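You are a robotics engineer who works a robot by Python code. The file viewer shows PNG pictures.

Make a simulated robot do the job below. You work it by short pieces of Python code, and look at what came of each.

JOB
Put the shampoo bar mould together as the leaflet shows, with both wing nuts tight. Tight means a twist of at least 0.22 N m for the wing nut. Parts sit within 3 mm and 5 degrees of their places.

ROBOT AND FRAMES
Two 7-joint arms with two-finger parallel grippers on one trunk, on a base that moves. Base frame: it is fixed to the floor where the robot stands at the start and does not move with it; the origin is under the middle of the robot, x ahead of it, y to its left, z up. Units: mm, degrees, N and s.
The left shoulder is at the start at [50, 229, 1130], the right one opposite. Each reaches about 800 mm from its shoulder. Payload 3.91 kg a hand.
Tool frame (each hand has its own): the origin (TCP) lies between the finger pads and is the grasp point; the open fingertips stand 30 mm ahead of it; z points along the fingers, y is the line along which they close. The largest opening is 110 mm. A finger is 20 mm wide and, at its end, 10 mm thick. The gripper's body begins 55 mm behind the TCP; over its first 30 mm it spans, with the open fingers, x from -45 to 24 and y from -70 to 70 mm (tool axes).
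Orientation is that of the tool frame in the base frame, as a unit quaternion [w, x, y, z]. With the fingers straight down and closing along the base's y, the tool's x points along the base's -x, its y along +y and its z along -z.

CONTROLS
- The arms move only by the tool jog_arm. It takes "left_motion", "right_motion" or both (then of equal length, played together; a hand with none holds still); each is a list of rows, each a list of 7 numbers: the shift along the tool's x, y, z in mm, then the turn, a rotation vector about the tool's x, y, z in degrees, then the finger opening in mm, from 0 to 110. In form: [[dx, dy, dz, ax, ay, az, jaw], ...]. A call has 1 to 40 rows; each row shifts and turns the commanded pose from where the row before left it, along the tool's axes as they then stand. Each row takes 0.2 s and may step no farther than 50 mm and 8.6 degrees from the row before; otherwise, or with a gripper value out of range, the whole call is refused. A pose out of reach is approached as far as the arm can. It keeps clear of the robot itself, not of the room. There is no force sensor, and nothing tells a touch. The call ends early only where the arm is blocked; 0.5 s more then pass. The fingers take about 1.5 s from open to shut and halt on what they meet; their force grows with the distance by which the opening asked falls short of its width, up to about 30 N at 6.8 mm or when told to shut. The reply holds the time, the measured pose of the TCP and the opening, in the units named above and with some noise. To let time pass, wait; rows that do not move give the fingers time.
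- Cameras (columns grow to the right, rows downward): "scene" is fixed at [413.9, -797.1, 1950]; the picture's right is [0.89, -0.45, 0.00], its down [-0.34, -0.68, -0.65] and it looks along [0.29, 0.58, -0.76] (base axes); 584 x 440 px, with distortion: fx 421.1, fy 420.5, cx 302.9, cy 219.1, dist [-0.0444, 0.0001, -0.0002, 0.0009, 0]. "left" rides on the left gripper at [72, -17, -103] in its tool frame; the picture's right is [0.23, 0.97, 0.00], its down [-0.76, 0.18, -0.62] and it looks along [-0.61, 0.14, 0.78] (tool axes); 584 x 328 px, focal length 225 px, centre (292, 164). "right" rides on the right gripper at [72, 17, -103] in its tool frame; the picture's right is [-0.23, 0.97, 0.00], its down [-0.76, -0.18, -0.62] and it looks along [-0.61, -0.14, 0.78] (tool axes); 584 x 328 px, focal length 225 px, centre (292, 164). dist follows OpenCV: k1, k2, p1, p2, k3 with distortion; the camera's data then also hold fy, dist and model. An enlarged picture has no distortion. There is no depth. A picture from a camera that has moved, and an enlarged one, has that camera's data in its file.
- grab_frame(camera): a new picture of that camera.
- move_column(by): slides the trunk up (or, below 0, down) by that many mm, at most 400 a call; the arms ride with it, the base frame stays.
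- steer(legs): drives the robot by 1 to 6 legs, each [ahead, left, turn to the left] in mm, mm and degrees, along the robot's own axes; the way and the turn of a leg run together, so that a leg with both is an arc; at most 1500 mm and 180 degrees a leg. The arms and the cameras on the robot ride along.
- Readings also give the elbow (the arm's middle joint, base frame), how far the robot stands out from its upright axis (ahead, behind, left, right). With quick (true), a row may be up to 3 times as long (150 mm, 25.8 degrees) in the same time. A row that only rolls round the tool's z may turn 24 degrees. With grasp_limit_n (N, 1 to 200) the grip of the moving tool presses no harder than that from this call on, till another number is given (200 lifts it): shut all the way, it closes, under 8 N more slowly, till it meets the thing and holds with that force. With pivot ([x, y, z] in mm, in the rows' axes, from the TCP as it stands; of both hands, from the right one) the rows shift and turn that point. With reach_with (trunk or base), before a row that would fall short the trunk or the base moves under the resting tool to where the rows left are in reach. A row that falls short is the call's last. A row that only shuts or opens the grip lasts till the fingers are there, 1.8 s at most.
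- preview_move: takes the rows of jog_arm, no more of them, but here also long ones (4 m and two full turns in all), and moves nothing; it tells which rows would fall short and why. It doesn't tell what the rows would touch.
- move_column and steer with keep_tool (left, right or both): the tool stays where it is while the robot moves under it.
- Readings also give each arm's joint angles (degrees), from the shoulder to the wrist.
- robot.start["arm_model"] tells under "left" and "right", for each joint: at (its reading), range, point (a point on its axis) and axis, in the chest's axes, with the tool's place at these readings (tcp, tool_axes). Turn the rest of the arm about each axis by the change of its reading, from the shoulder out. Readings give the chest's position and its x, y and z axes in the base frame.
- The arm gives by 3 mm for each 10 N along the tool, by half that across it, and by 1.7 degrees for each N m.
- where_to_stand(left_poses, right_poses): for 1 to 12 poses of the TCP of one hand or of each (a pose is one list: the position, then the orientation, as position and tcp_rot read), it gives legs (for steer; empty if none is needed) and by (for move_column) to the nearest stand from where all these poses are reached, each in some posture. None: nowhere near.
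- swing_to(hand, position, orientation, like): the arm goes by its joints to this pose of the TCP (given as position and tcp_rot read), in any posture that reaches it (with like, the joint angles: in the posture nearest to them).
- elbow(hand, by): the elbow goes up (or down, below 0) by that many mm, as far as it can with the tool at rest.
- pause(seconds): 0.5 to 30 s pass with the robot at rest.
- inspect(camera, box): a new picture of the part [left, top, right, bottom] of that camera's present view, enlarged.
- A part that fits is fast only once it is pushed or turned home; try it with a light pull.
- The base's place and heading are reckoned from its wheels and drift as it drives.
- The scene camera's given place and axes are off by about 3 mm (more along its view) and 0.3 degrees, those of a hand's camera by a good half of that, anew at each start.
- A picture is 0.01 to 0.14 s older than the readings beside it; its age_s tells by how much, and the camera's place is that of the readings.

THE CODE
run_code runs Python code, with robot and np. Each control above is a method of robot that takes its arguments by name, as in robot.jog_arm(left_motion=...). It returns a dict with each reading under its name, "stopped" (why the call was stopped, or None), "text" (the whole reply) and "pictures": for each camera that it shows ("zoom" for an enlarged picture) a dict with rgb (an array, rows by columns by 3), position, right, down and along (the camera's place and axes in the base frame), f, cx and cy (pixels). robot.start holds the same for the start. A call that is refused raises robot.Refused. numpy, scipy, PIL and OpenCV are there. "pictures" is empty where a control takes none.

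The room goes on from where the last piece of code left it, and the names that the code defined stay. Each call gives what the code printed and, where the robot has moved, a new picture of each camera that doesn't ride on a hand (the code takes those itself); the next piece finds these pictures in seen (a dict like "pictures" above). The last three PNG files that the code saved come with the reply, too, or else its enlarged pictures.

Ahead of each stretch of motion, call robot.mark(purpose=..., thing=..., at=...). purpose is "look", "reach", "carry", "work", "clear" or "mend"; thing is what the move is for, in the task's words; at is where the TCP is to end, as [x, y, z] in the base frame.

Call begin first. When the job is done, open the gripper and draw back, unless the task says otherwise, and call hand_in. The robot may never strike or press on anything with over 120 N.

Request:
begin()

```text
The code runs in /workdir/runs/start0.
time_s: 0.0
left_position: [349.1, 470.9, 1146.6]
left_tcp_rot: [0.0, 0.0, 1.0, 0.001]
left_opening: 110.0
left_joint angles: [6.2, 127.9, -2.2, 96.0, 128.0, -90.7, 3.4]
left_elbow: [49.8, 473.2, 1320.2]
right_position: [415.7, 26.1, 1109.1]
right_tcp_rot: [0.0, 0.0, 1.0, 0.0]
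right_opening: 110.0
right_joint angles: [106.7, 8.5, -79.6, 84.8, -74.2, 103.8, -100.2]
right_elbow: [344.5, -254.8, 1226.9]
trunk travel left (down, up): [-350.0, 153.0]
robot x, y, heading: [0.2, 3.6, -0.0]
stands out: [461.0, 295.0, 542.0, 315.0]
chest position: [0.4, -0.1, 1129.5]
chest axes: [[1.0, 0.0, 0.0], [0.0, 1.0, 0.0], [0.0, 0.0, 1.0]]
at 0 s; pictures: scene
```

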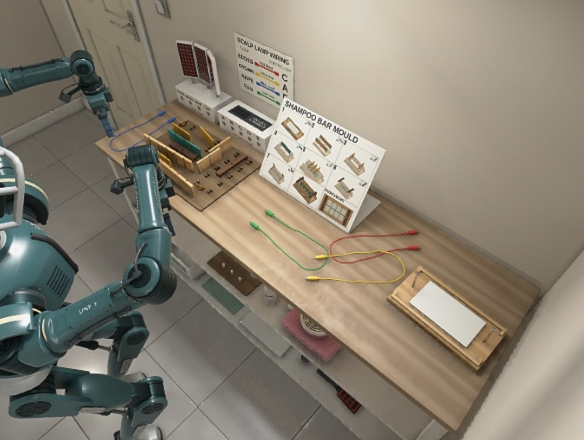

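```python
from PIL import Image
import cv2
def save(p,name,scale=1):
    im=Image.fromarray(p['rgb'])
    if scale!=1: im=im.resize((int(im.width*scale),int(im.height*scale)),Image.LANCZOS)
    im.save(name)
r=robot.inspect(camera='scene',box=[250,90,400,240]); save(r['pictures']['zoom'],'a.png'); print(r['text']); print(r['pictures']['zoom']['rgb'].shape)
r=robot.inspect(camera='scene',box=[130,105,270,220]); save(r['pictures']['zoom'],'b.png')
r=robot.inspect(camera='scene',box=[375,255,520,380]); save(r['pictures']['zoom'],'c.png')
print(robot.start.keys()); print(robot.start['arm_model'])
```

```text
2.93 times; it has an f, cx and cy of its own
(443, 584, 3)
dict_keys(['stopped', 'text', 'time_s', 'left_position', 'left_tcp_rot', 'left_opening', 'left_joint angles', 'left_elbow', 'right_position', 'right_tcp_rot', 'right_opening', 'right_joint angles', 'right_elbow', 'trunk travel left (down, up)', 'robot x, y, heading', 'stands out', 'chest position', 'chest axes', 'pictures', 'arm_model'])
{'left': {'at': [6.2, 127.9, -2.25, 96.05, 127.98, -90.7, 3.4], 'range': [[-66.0, 170.0], [-23.0, 147.0], [-147.0, 147.0], [2.0, 144.0], [-164.0, 164.0], [-115.0, 115.0], [-172.0, 172.0]], 'point': [[50.0, 164.6, 0.0], [50.0, 229.0, 0.0], [43.8, 302.4, 56.8], [49.4, 474.1, 190.8], [146.0, 484.2, 204.3], [349.6, 472.1, 206.9], [349.6, 472.1, 151.9]], 'axis': [[0.0, -1.0, 0.0], [0.9941, 0.0, 0.108], [0.0663, -0.7891, -0.6107], [0.0462, 0.6138, -0.7881], [-0.9982, 0.0592, -0.0124], [-0.0592, -0.9982, -0.0001], [-0.0002, -0.0001, 1.0]], 'slides': [False, False, False, False, False, False, False], 'tcp': [349.6, 472.1, 16.9], 'tool_axes': [[-1.0, -0.0001, -0.0002], [-0.0001, 1.0, 0.0001], [0.0002, 0.0001, -1.0]]}, 'right': {'at': [106.75, 8.45, -79.63, 84.81, -74.2, 103.81, -100.19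], 'range': [[-66.0, 170.0], [-23.0, 147.0], [-147.0, 147.0], [2.0, 144.0], [-164.0, 164.0], [-115.0, 115.0], [-172.0, 172.0]], 'point': [[50.0, -164.6, 0.0], [50.0, -229.0, 0.0], [138.1, -242.7, 26.5], [345.4, -255.1, 92.6], [380.6, -168.1, 120.9], [415.7, 26.9, 169.6], [415.7, 26.9, 114.6]], 'axis': [[0.0, -1.0, 0.0], [0.2881, 0.0, -0.9576], [0.9472, -0.147, 0.285], [-0.3088, -0.178, 0.9343], [0.172, 0.9557, 0.2389], [-0.9842, 0.1771, 0.0], [0.0, 0.0001, -1.0]], 'slides': [False, False, False, False, False, False, False], 'tcp': [415.7, 26.9, -20.4], 'tool_axes': [[-1.0, 0.0002, 0.0], [0.0002, 1.0, 0.0001], [0.0, 0.0001, -1.0]]}}
at 0 s; pictures: a.png, b.png, c.png
```

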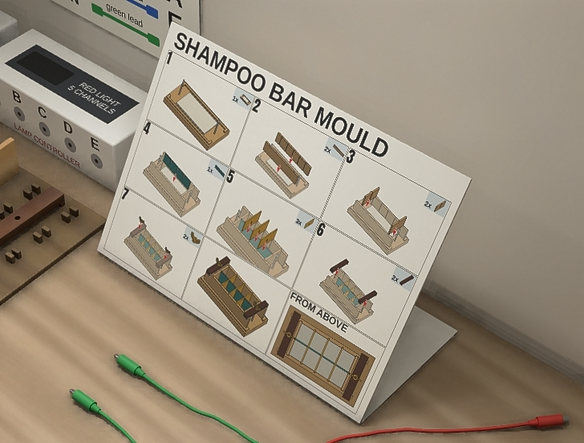

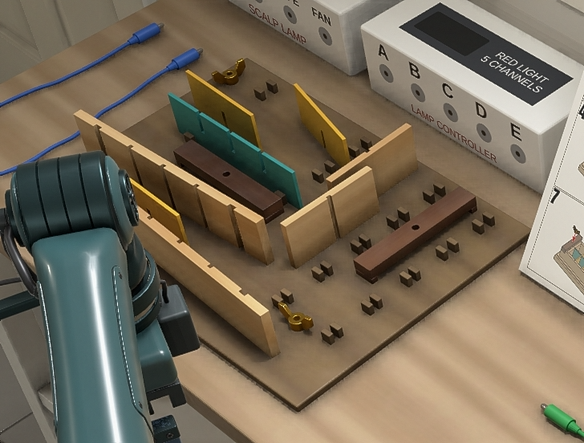

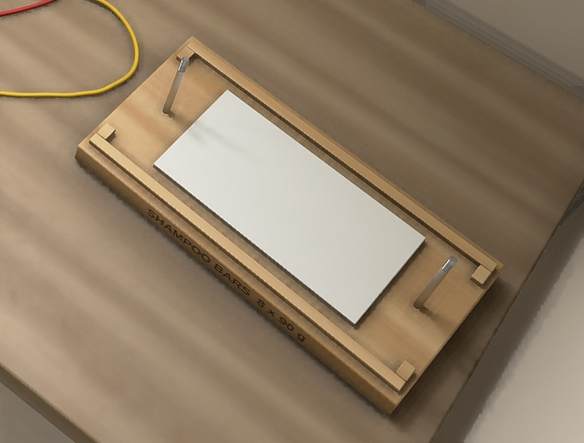

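```python
def zoom(cam,box,name=None,scale=1):
    r=robot.inspect(camera=cam,box=box); p=r['pictures']['zoom']
    if name: save(p,name,scale)
    return p
p=zoom('scene',[262,105,332,165],'a.png',2)
p=zoom('scene',[305,125,385,190],'b.png',2)
p=zoom('scene',[256,140,336,205],'c.png',2)
```

```text
at 0 s; pictures: a.png, b.png, c.png
```

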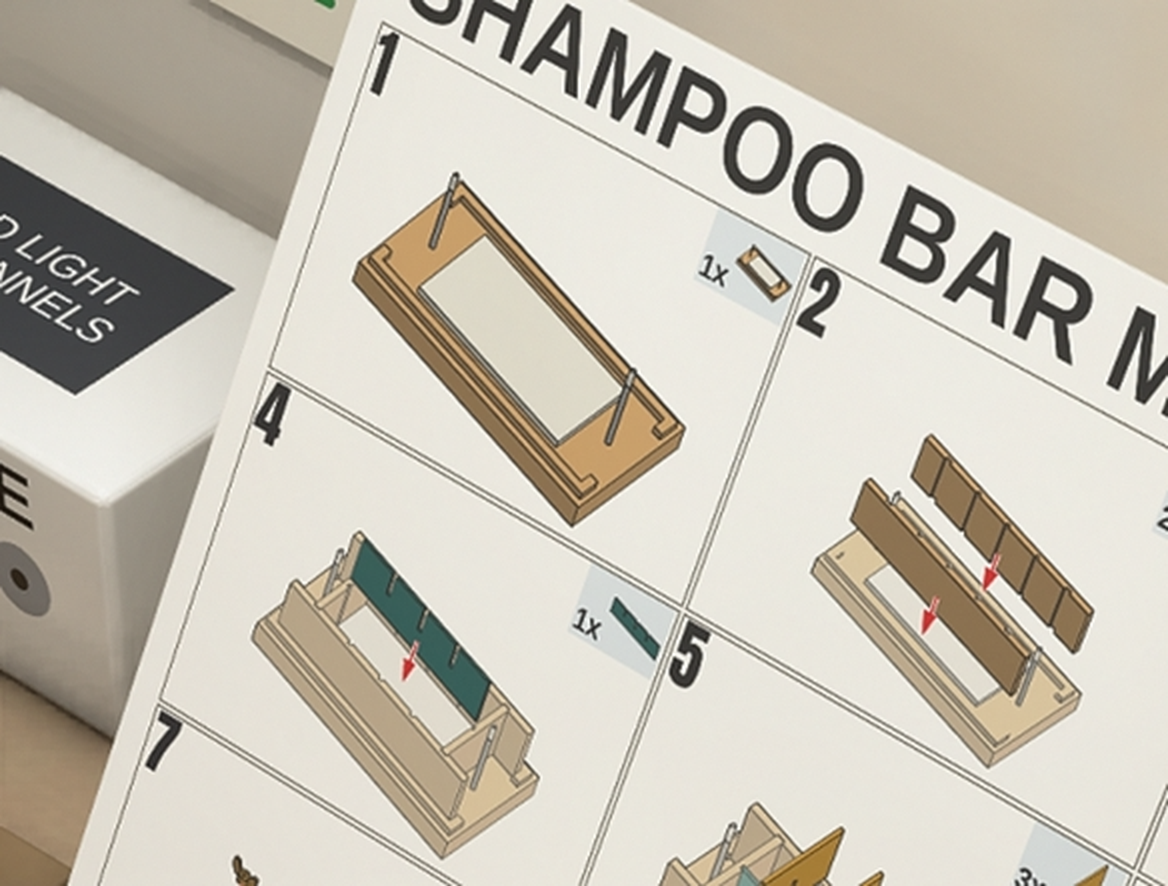

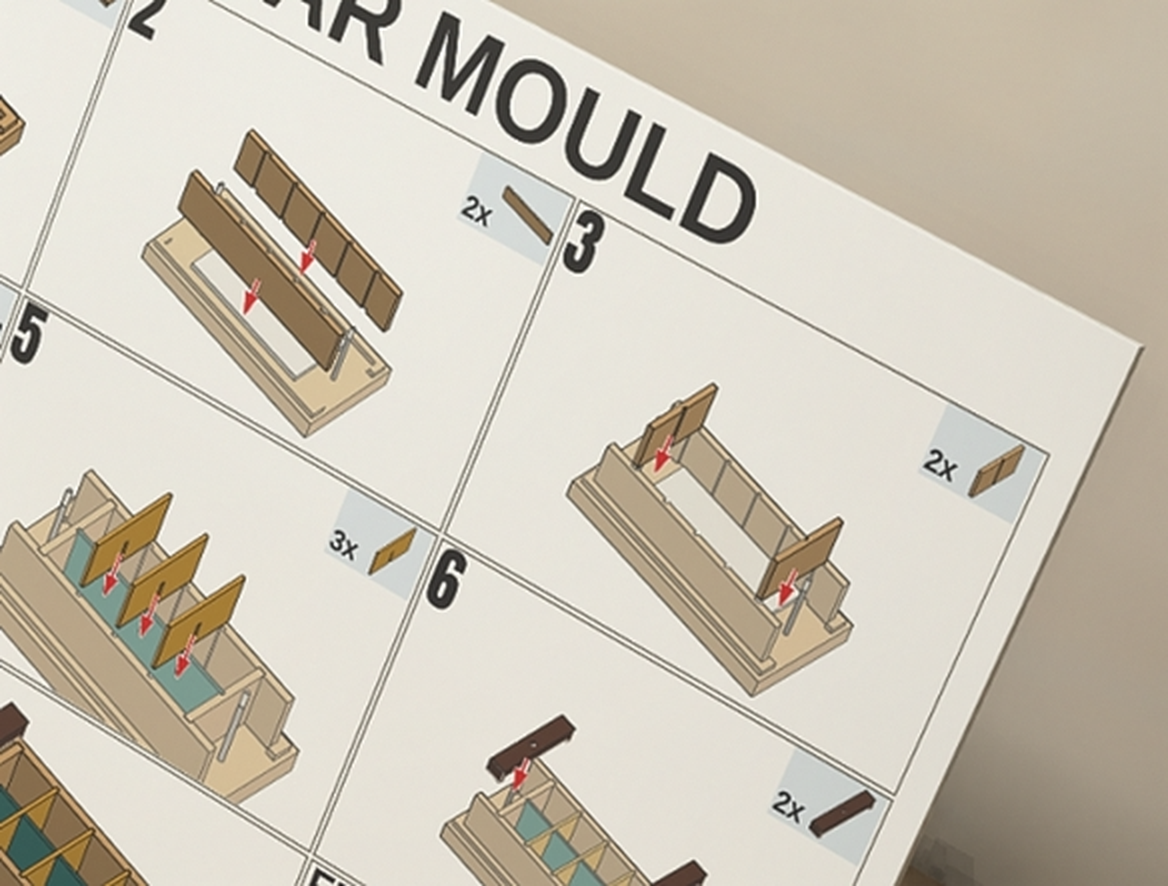

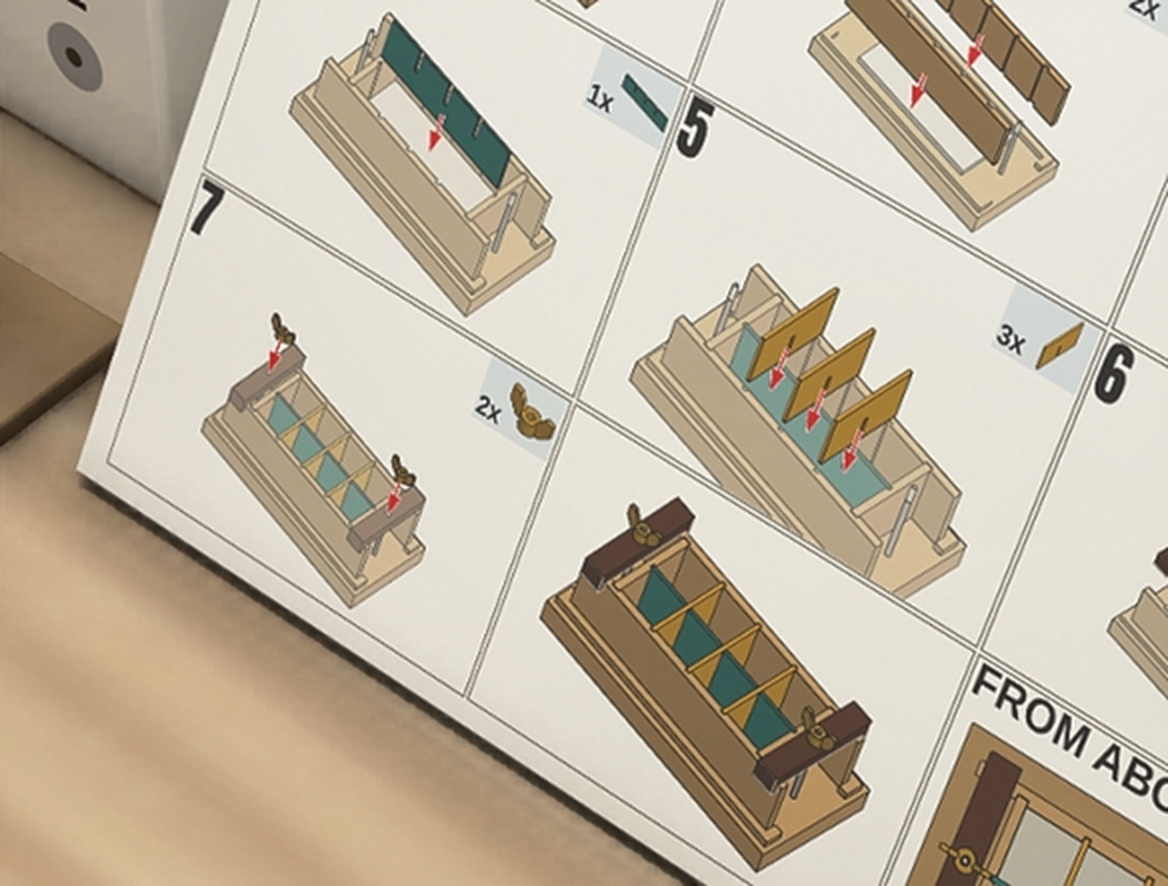

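```python
p=zoom('scene',[295,165,375,230],'a.png',2)
pl=robot.grab_frame(camera='left')['pictures']['left']; save(pl,'b.png',2)
pr=robot.grab_frame(camera='right')['pictures']['right']; save(pr,'c.png',2)
print({k:v for k,v in pl.items() if k!='rgb'})
print({k:v for k,v in robot.start['pictures']['scene'].items() if k!='rgb'})
print({k:v for k,v in p.items() if k!='rgb'})
```

```text
{'position': array([ 276.6,  456.1, 1251.1]), 'right': array([-0.2281,  0.9736,  0.001 ]), 'down': array([0.762 , 0.1779, 0.6228]), 'along': array([ 0.6061,  0.1427, -0.7824]), 'f': 225.1, 'cx': 292.0, 'cy': 164.0, 'age_s': 0.119}
{'position': array([ 413.9, -797.1, 1950. ]), 'right': array([ 0.892 , -0.4521,  0.    ]), 'down': array([-0.3439, -0.6786, -0.649 ]), 'along': array([ 0.2934,  0.5789, -0.7608]), 'f': 421.1, 'cx': 302.9, 'cy': 219.1, 'fy': 420.5, 'dist': array([-0.0444,  0.0001, -0.0002,  0.0009,  0.    ]), 'model': 'radial', 'age_s': 0.122}
{'position': array([ 413.9, -797.1, 1950. ]), 'right': array([ 0.892 , -0.4521,  0.    ]), 'down': array([-0.3439, -0.6786, -0.649 ]), 'along': array([ 0.2934,  0.5789, -0.7608]), 'f': 2857.3, 'cx': 73.7, 'cy': 368.4, 'age_s': 0.122}
at 0 s; pictures: a.png, b.png, c.png
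```

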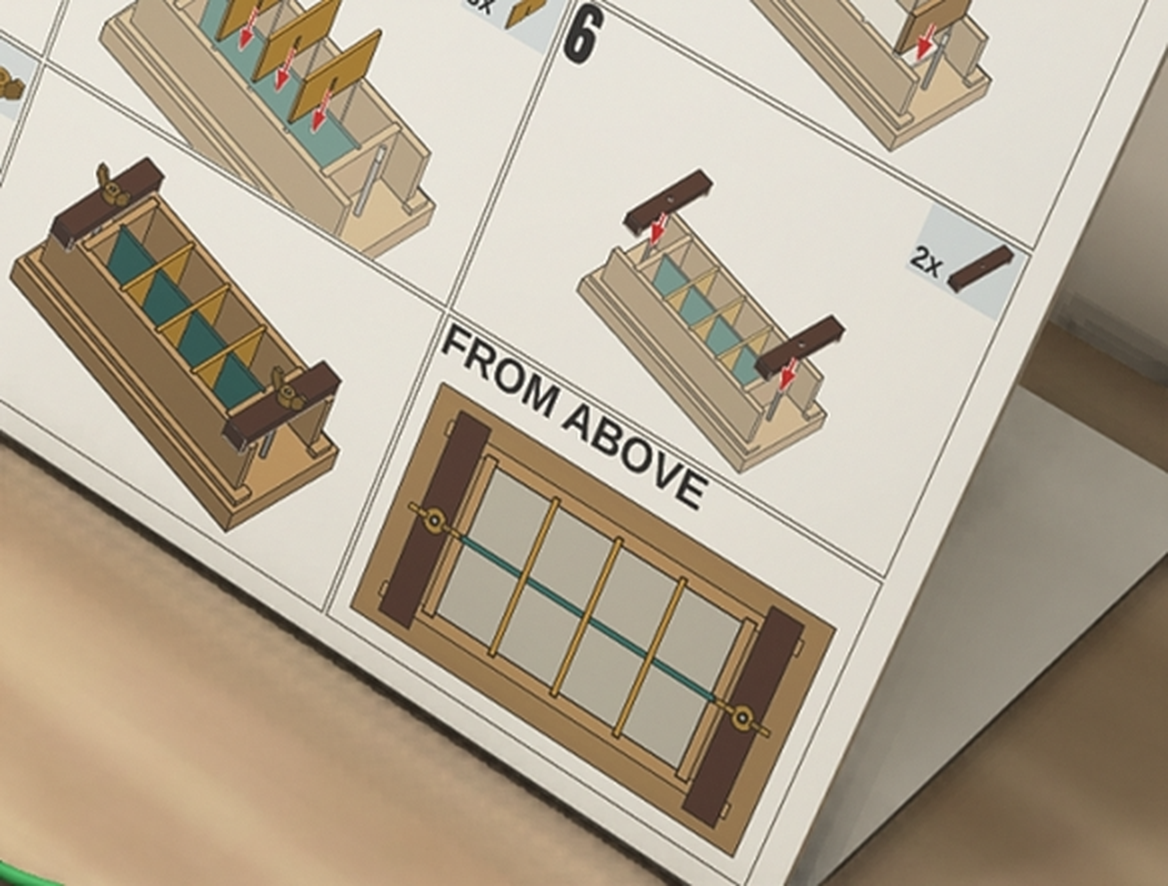

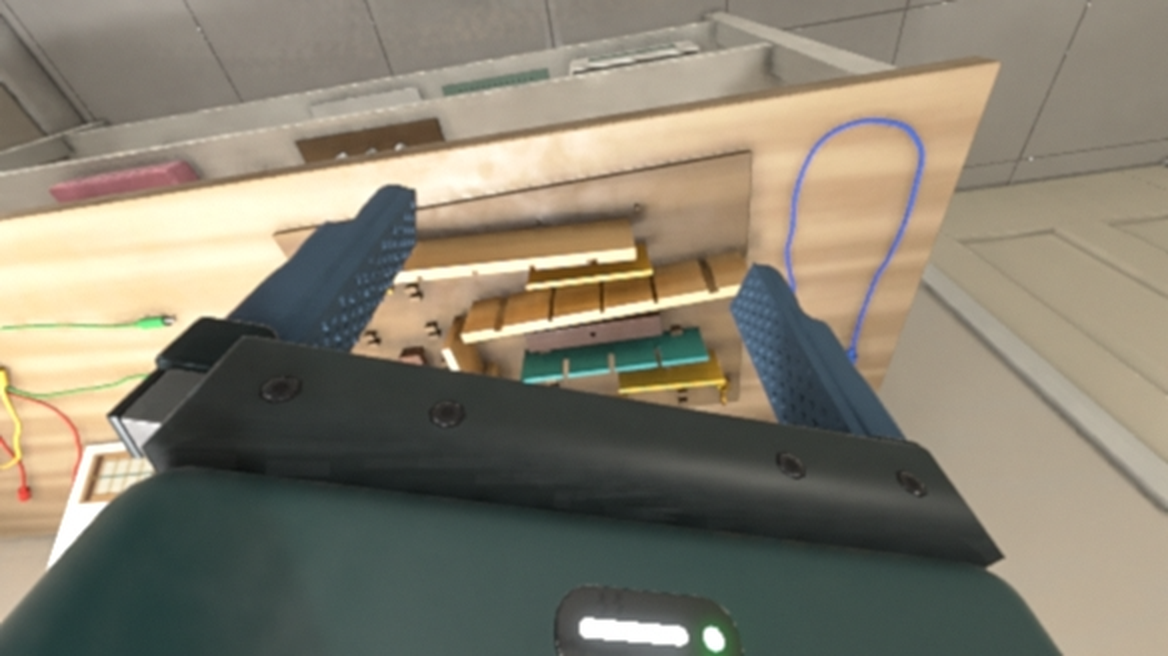

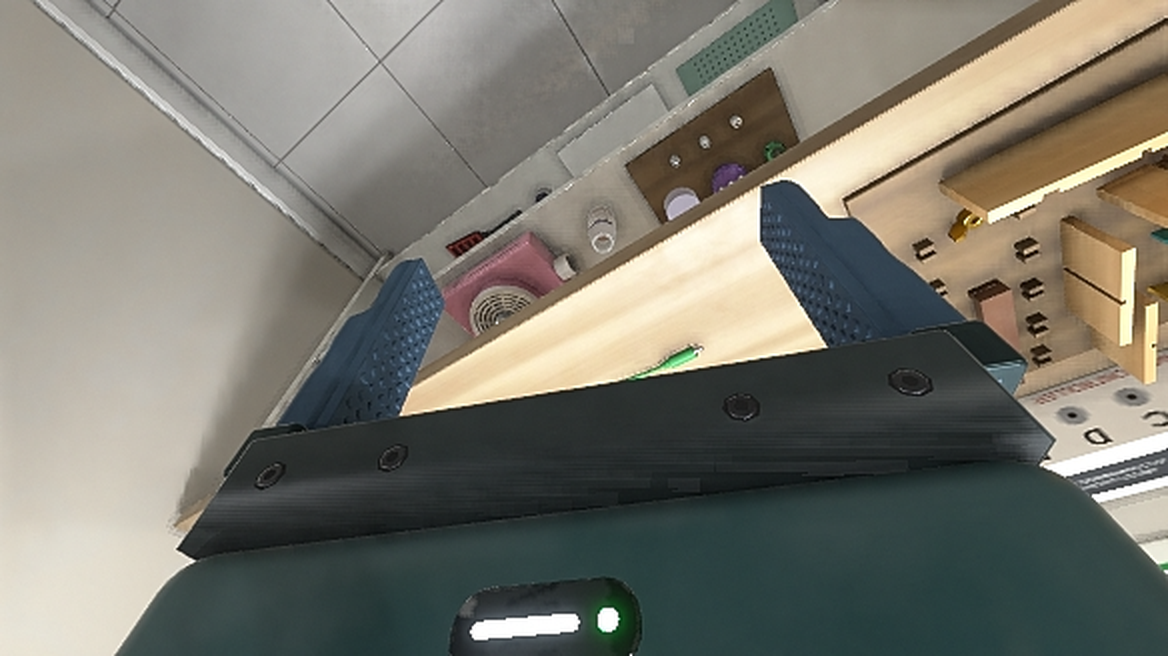

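```python
import numpy as np
from scipy.spatial.transform import Rotation as Rot
np.set_printoptions(precision=2,suppress=True,linewidth=160)
def ray(p,u,v):
    x=(u-p['cx'])/p['f']; y=(v-p['cy'])/p.get('fy',p['f'])
    if 'dist' in p:
        K=np.array([[p['f'],0,p['cx']],[0,p.get('fy',p['f']),p['cy']],[0,0,1.]])
        x,y=cv2.undistortPoints(np.array([[[u,v]]],float),K,np.array(p['dist'],float))[0,0]
    d=p['along']+x*p['right']+y*p['down']
    return np.array(p['position'],float), d/np.linalg.norm(d)
def onz(p,u,v,z):
    o,d=ray(p,u,v); return o+d*(z-o[2])/d[2]
def proj(p,X):
    X=np.atleast_2d(np.array(X,float))-p['position']
    x=X@p['right']/(X@p['along']); y=X@p['down']/(X@p['along'])
    if 'dist' in p:
        k1,k2,p1,p2,k3=p['dist']; r2=x*x+y*y; f=1+k1*r2+k2*r2**2+k3*r2**3
        x,y=x*f+2*p1*x*y+p2*(r2+2*x*x), y*f+p1*(r2+2*y*y)+2*p2*x*y
    return np.c_[p['cx']+p['f']*x,p['cy']+p.get('fy',p['f'])*y]
def tri(*obs):
    A=np.zeros((3,3));b=np.zeros(3);rs=[]
    for p,u,v in obs:
        o,d=ray(p,u,v);M=np.eye(3)-np.outer(d,d);A+=M;b+=M@o;rs.append((o,M))
    X=np.linalg.solve(A,b)
    return X,[round(float(np.linalg.norm(M@(X-o))),2) for o,M in rs]
S0=robot.start['pictures']['scene']
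zA=zoom('scene',[135,110,215,175],'a.png',2)
zB=zoom('scene',[185,130,265,195],'b.png',2)
zC=zoom('scene',[155,155,235,220],'c.png',2)
for z in (zA,zB,zC): print(z['rgb'].shape,z['f'],z['cx'],z['cy'])
```

```text
(443, 584, 3) 2819.7 1155.7 739.3
(443, 584, 3) 2842.2 820.5 606.0
(443, 584, 3) 2842.2 1024.5 436.2
at 0 s; pictures: a.png, b.png, c.png
```

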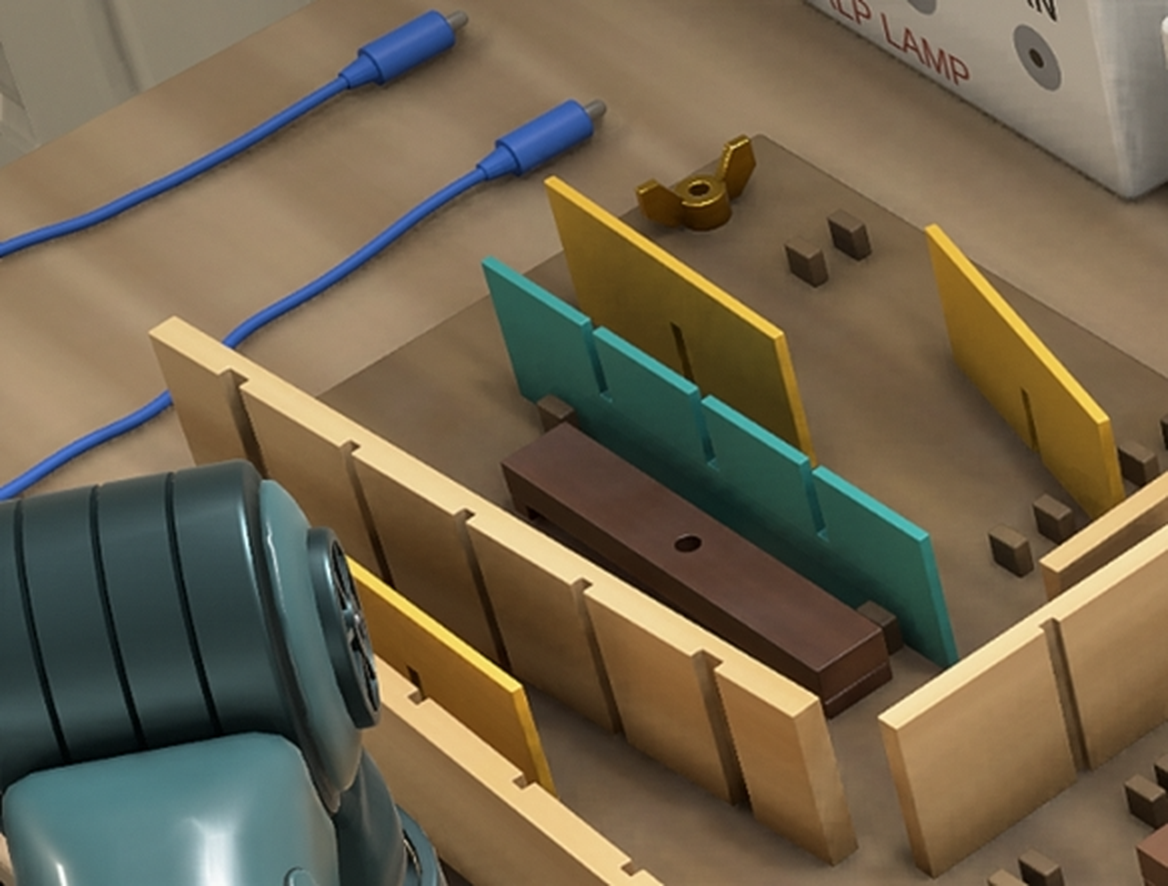

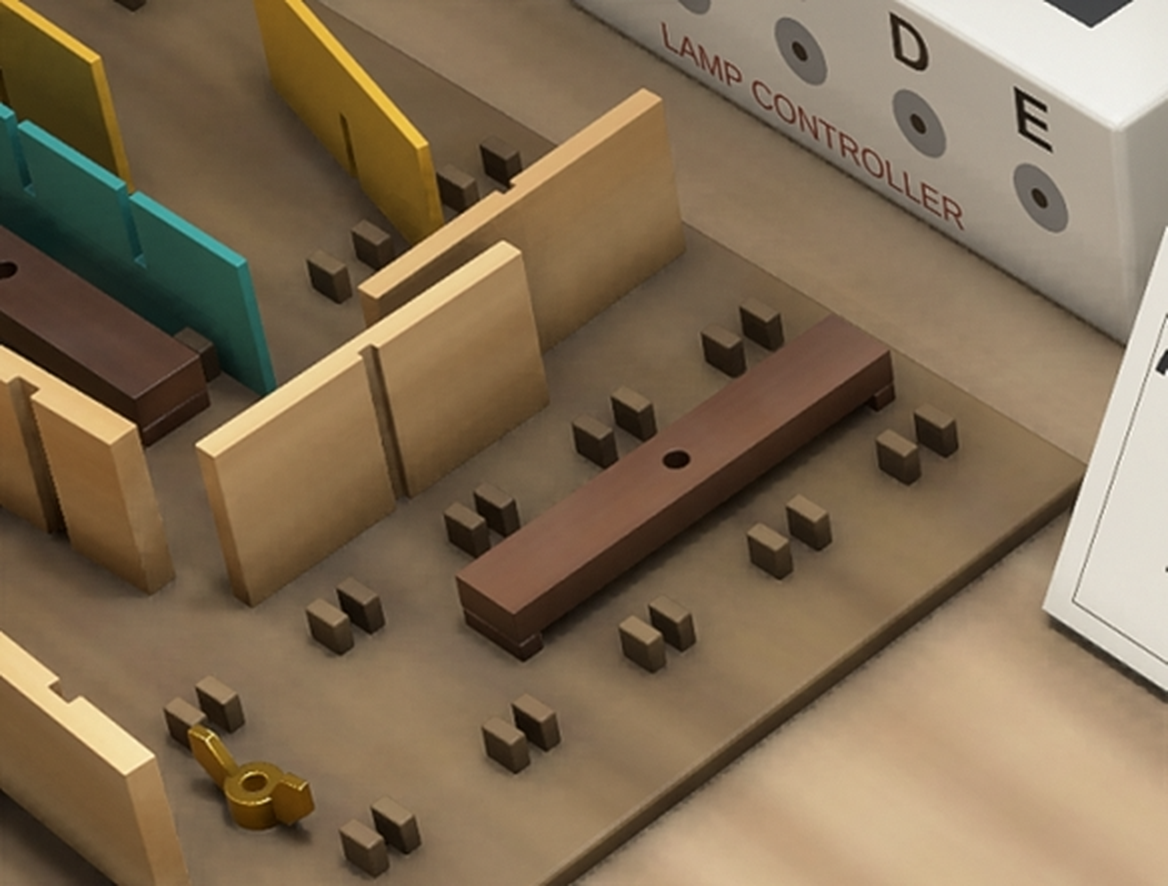

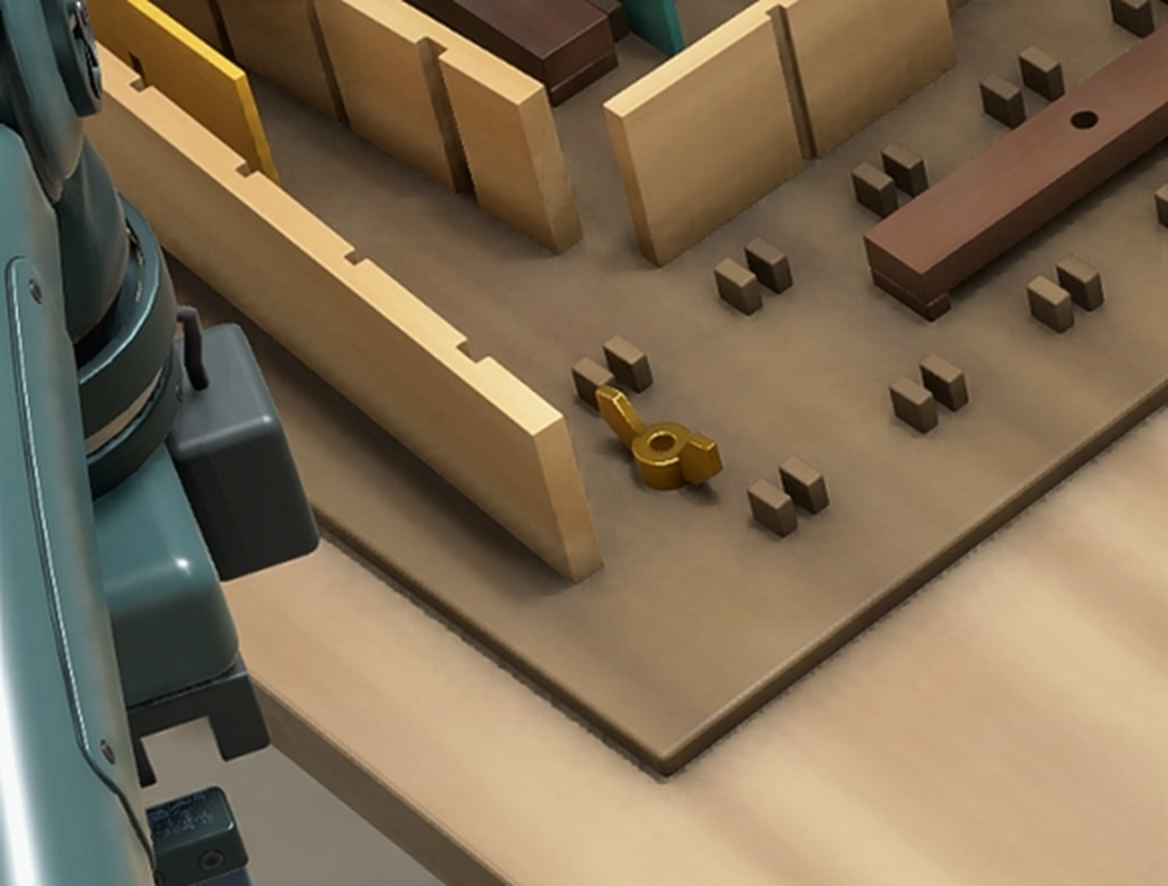

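```python
zL=zoom('left',[190,60,390,210],'a.png',2)
zR=zoom('right',[410,20,584,210],'b.png',2)
zL2=zoom('left',[110,80,260,200],'c.png',2)
for z in (zL,zR,zL2): print(z['rgb'].shape,z['f'],z['cx'],z['cy'])
```

```text
(328, 584, 3) 492.2 296.4 227.4
(328, 584, 3) 388.5 79.9 248.6
(328, 584, 3) 615.2 584.5 229.6
at 0 s; pictures: a.png, b.png, c.png
```

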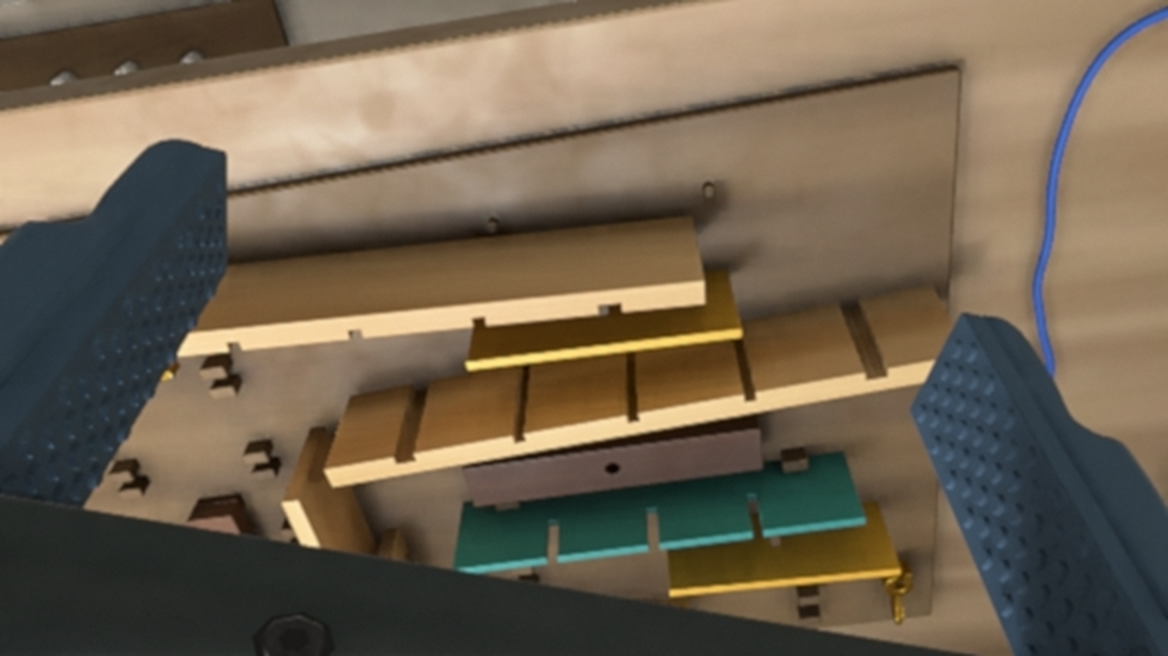

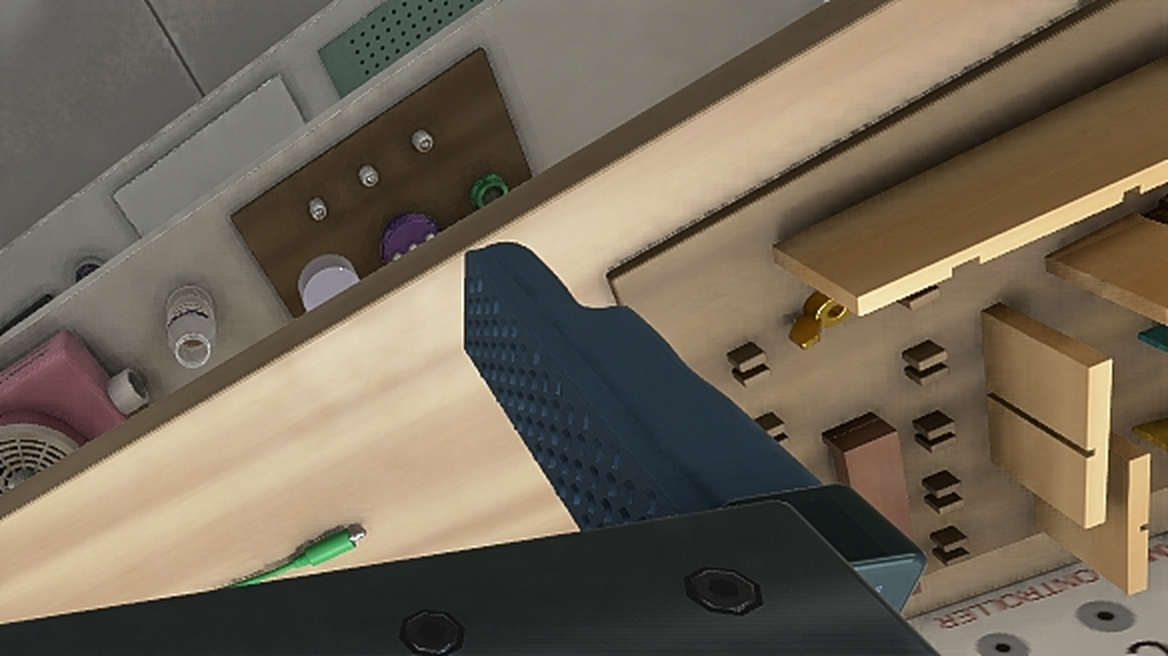

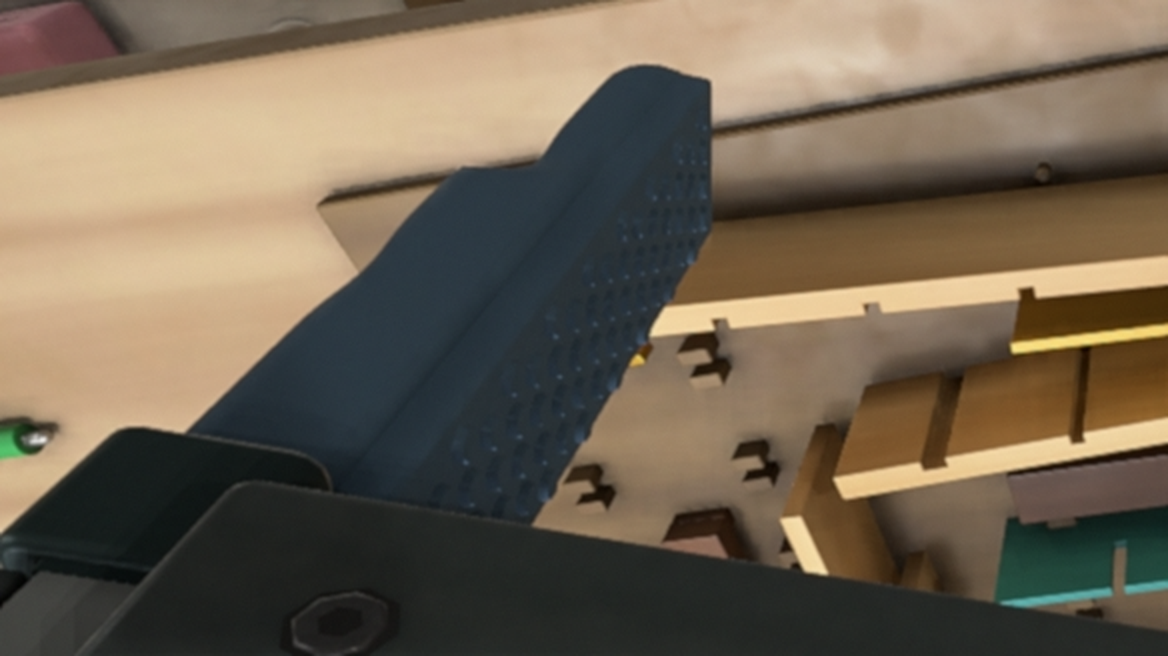

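```python
def T2(*obs): return tri(*[(p,u/2,v/2) for p,u,v in obs])
print('tray corner',T2((zC,665,757),(zR,608,272),(zL2,319,205)))
print('S1 right top front',T2((zC,533,433),(zR,858,297)))
print('S1 right top back',T2((zC,561,416),(zR,860,316)))
print('S1 right bot front',T2((zC,575,583),(zR,775,245)))
print('S2 right top front',T2((zA,795,717),(zL,324,470)))
print('S2 right top back',T2((zA,818,698),(zL,333,487)))
print('S2 right bot front',T2((zA,835,866),(zL,351,396)))
print('teal right top',T2((zA,922,540),(zL,455,569)))
print('teal left top',T2((zA,485,260),(zL,865,521)))
print('Y2 left top',T2((zA,549,180),(zL,899,573)))
print('Y2 right top',T2((zA,779,335),(zL,670,594)))
print('Y1 right top',T2((zA,518,688),(zL,467,367)))
print('bar1 hole',T2((zA,688,543),(zL,612,468)))
print('E1 near top', T2((zB,213,457),(zR,1090,366)), T2((zB,197,446),(zR,1111,360)))
print('E1 far top', T2((zB,522,252),(zR,1085,528)), T2((zB,504,240),(zR,1105,522)))
print('E2 far top', T2((zB,661,99),(zR,1128,594)), T2((zB,644,89),(zR,1147,588)))
print('nut1 hole', T2((zC,662,441),(zR,831,314)))
```

```text
tray corner (array([532.46, 216.73, 866.57]), [3.76, 3.8, 0.33])
S1 right top front (array([531.2 , 281.61, 927.5 ]), [2.3, 2.3])
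S1 right top back (array([539.39, 283.92, 928.23]), [1.98, 1.98])
S1 right bot front (array([530.87, 281.75, 873.44]), [1.58, 1.58])
S2 right top front (array([564.64, 405.99, 926.06]), [1.69, 1.69])
S2 right top back (array([572.64, 410.37, 926.5 ]), [1.38, 1.38])
S2 right bot front (array([564.6 , 406.89, 870.62]), [1.59, 1.59])
teal right top (array([619.22, 469.65, 918.56]), [1.95, 1.95])
teal left top (array([543.57, 646.61, 920.85]), [1.65, 1.65])
Y2 left top (array([570.83, 675.49, 921.1 ]), [1.63, 1.63])
Y2 right top (array([610.22, 573.64, 920.58]), [1.83, 1.83])
Y1 right top (array([501.68, 457.62, 921.09]), [1.51, 1.51])
bar1 hole (array([564.35, 533.75, 890.12]), [2.07, 2.07])
E1 near top (array([588.45, 388.73, 924.61]), [2.44, 2.44]) (array([585.8 , 393.64, 926.04]), [2.15, 2.15])
E1 far top (array([690.67, 431.62, 924.29]), [2.45, 2.45]) (array([687.9 , 438.49, 924.66]), [2.32, 2.32])
E2 far top (array([748.62, 476.98, 924.25]), [2.62, 2.62]) (array([746.1 , 484.5 , 923.78]), [2.31, 2.31])
nut1 hole (array([565.26, 307.56, 885.36]), [2.63, 2.63])
at 0 s; pictures: none, as the robot has not moved
```

```python
zD=zoom('scene',[382,258,462,323],'a.png',2)
zE=zoom('scene',[435,305,515,375],'b.png',2)
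zF=zoom('scene',[380,255,515,380],'c.png',2)
for z in (zD,zE,zF): print(z['rgb'].shape,z['f'],z['cx'],z['cy'])
for n,(u,v) in dict(frontleft=(95,146),frontright=(464,436),backright=(541,289),tr=(183,243)).items():
    print(n,onz(S0,u,v,862))
```

```text
(443, 584, 3) 2831.0 -513.6 -262.7
(443, 584, 3) 2578.8 -775.4 -530.3
(443, 584, 3) 1455.8 -214.5 -124.6
frontleft [258.07 759.21 862.  ]
frontright [ 868.06 -751.51  862.  ]
backright [1347.74 -540.85  862.  ]
tr [439.28 115.82 862.  ]
at 0 s; pictures: a.png, b.png, c.png
```

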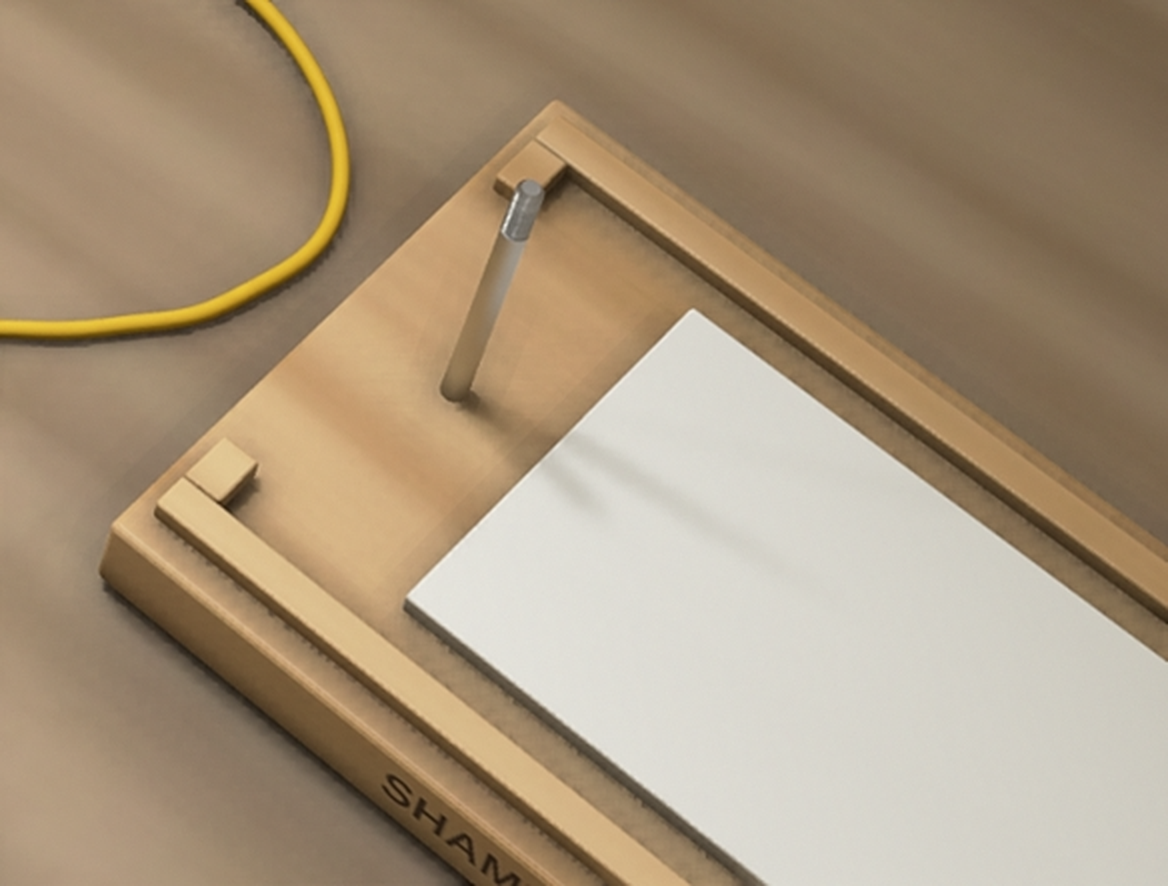

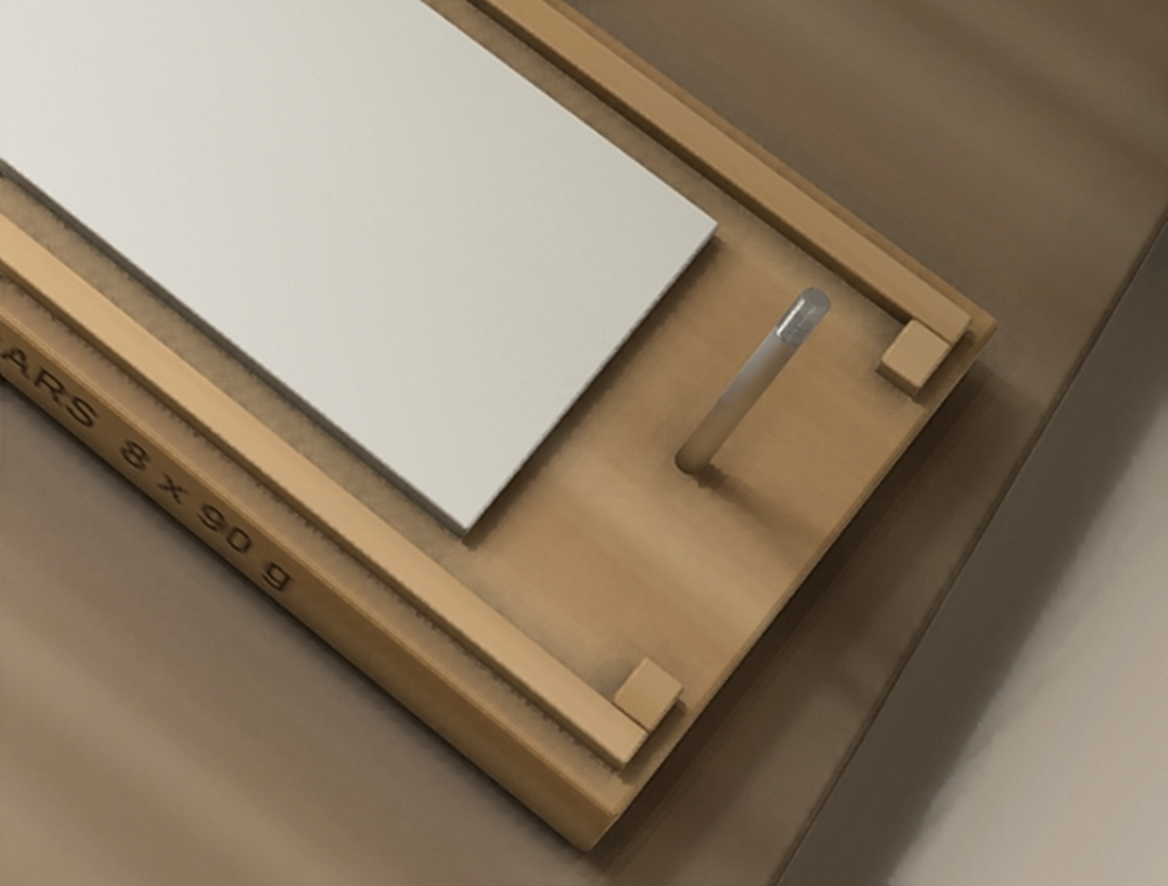

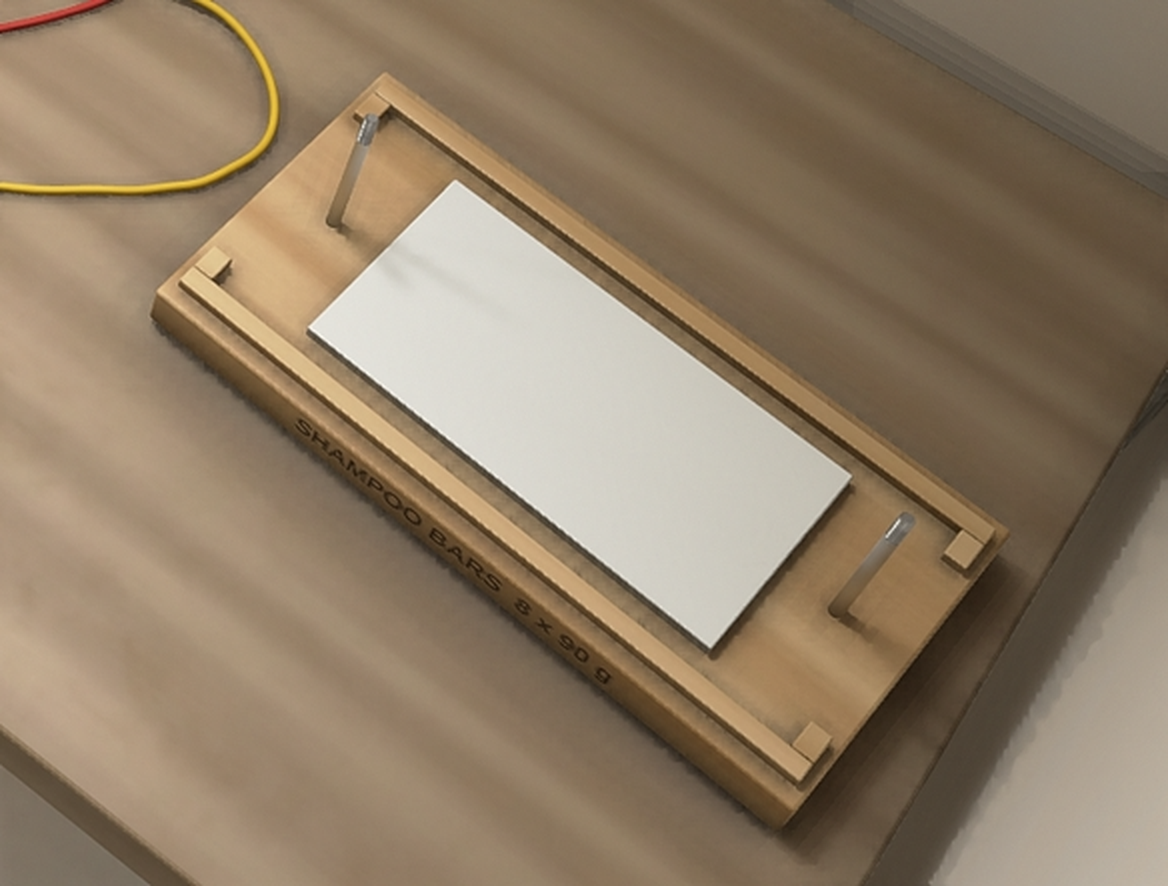

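```python
def Z2(p,u,v,z): return onz(p,u/2,v/2,z)
def height(p,ub,vb,ut,vt,z0):
    B=Z2(p,ub,vb,z0); o,d=ray(p,ut/2,vt/2)
    t=((B-o)[:2]@d[:2])/(d[:2]@d[:2]); X=o+t*d
    return B,X
print(height(zD,100,577,113,524,862))
print(height(zE,586,851,610,817,862))
zb=884
print('stud L',height(zD,455,390,530,190,zb))
print('stud R',height(zE,691,459,816,299,zb))
print('plate',height(zD,405,609,407,597,zb), height(zE,463,540,467,531,zb))
print('block',height(zE,913,396,919,386,zb),height(zE,617,773,623,766,zb))
P=[Z2(zD,407,597,zb+5),Z2(zD,693,309,zb+5),Z2(zE,718,223,zb+5),Z2(zE,467,531,zb+5)]
P=np.array(P);print(P,np.linalg.norm(P-np.roll(P,-1,0),axis=1))
c=P.mean(0); e=(P[0]+P[1]-P[2]-P[3]); e/=np.linalg.norm(e); n=np.array([e[1],-e[0],0]);print(c,np.degrees(np.arctan2(n[1],n[0])))
def loc(X): return np.array([(X-c)@n,(X-c)@e,X[2]])
for nm,X in dict(studL=Z2(zD,455,390,zb),studR=Z2(zE,691,459,zb),
  FLo=Z2(zD,157,504,zb+6),FLi=Z2(zD,184,477,zb+6),bFL1=Z2(zD,226,437,zb+6),bFL2=Z2(zD,257,462,zb+6),bFL3=Z2(zD,218,501,zb+6),
  FRo=Z2(zE,623,766,zb+6),FRi=Z2(zE,648,734,zb+6),bFR1=Z2(zE,646,657,zb+6),bFR2=Z2(zE,683,686,zb+6),bFR3=Z2(zE,614,701,zb+6),
  BRo=Z2(zE,971,318,zb+6),BRi=Z2(zE,951,344,zb+6),bBR1=Z2(zE,883,357,zb+6),bBR2=Z2(zE,919,386,zb+6),bBR3=Z2(zE,913,319,zb+6),
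  BLi=Z2(zD,534,138,zb+6),bBL=Z2(zD,496,176,zb+6),bBL3=Z2(zD,566,163,zb+6),
  c1=Z2(zD,113,524,zb),c2=Z2(zD,556,99,zb),c3=Z2(zE,998,322,zb),c4=Z2(zE,610,817,zb)).items(): print(nm,X,loc(X))
```

```text
(array([ 909.39, -359.56,  862.  ]), array([ 908.99, -359.11,  884.21]))
(array([ 995.74, -644.9 ,  862.  ]), array([ 995.55, -644.2 ,  879.81]))
stud L (array([ 994.24, -365.1 ,  884.  ]), array([ 994.16, -364.99,  962.58]))
stud R (array([1063.11, -592.8 ,  884.  ]), array([1063.13, -592.87,  961.56]))
plate (array([ 952.54, -403.91,  884.  ]), array([ 952.25, -403.5 ,  888.69])) (array([1006.56, -584.63,  884.  ]), array([1006.43, -584.27,  888.05]))
block (array([1116.66, -603.7 ,  884.  ]), array([1116.56, -603.37,  888.47])) (array([1000.97, -638.39,  884.  ]), array([1000.97, -638.4 ,  887.87]))
[[ 952.09 -403.62  889.  ]
 [1050.32 -373.98  889.  ]
 [1104.34 -554.22  889.  ]
 [1005.9  -584.46  889.  ]] [102.61 188.15 102.98 188.68]
[1028.17 -479.07  889.  ] 16.628242794474346
studL [ 994.24 -365.1   884.  ] [  0.11 118.91 884.  ]
studR [1063.11 -592.8   884.  ] [   0.94 -118.98  884.  ]
FLo [ 917.41 -361.7   890.  ] [-72.54 144.16 890.  ]
FLi [ 926.33 -358.85  890.  ] [-63.18 144.33 890.  ]
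bFL1 [ 940.03 -354.79  890.  ] [-48.89 144.3  890.  ]
bFL2 [ 942.39 -362.88  890.  ] [-48.94 135.88 890.  ]
bFL3 [ 929.42 -366.97  890.  ] [-62.53 135.66 890.  ]
FRo [ 999.79 -638.72  890.  ] [ -72.87 -144.85  890.  ]
FRi [1009.12 -635.9   890.  ] [ -63.13 -144.82  890.  ]
bFR1 [1020.22 -623.12  890.  ] [ -48.83 -135.75  890.  ]
bFR2 [1022.79 -631.4   890.  ] [ -48.74 -144.42  890.  ]
bFR3 [1007.67 -627.32  890.  ] [ -62.06 -136.19  890.  ]
BRo [1137.32 -596.89  890.  ] [  70.88 -144.13  890.  ]
BRi [1128.93 -599.48  890.  ] [  62.09 -144.21  890.  ]
bBR1 [1113.43 -595.02  890.  ] [  48.52 -135.51  890.  ]
bBR2 [1115.55 -603.64  890.  ] [  48.08 -144.37  890.  ]
bBR3 [1125.77 -591.3   890.  ] [  61.41 -135.47  890.  ]
BLi [1046.04 -322.44  890.  ] [ 61.95 144.96 890.  ]
bBL [1032.32 -326.81  890.  ] [ 47.55 144.7  890.  ]
bBL3 [1048.33 -331.07  890.  ] [ 61.68 136.04 890.  ]
c1 [ 909.09 -359.02  884.  ] [-79.75 149.1  884.  ]
c2 [1060.51 -313.45  884.  ] [ 78.38 149.44 884.  ]
c3 [1146.05 -599.17  884.  ] [  78.59 -148.81  884.  ]
c4 [ 993.28 -644.8   884.  ] [ -80.85 -148.82  884.  ]
at 0 s; pictures: none, as the robot has not moved
```

```python
zG=zoom('scene',[0,220,292,440],'a.png',2)
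zH=zoom('scene',[340,240,584,440],'b.png',2)
zI=zoom('right',[0,0,292,280],'c.png',2)
```

```text
at 0 s; pictures: a.png, b.png, c.png
```

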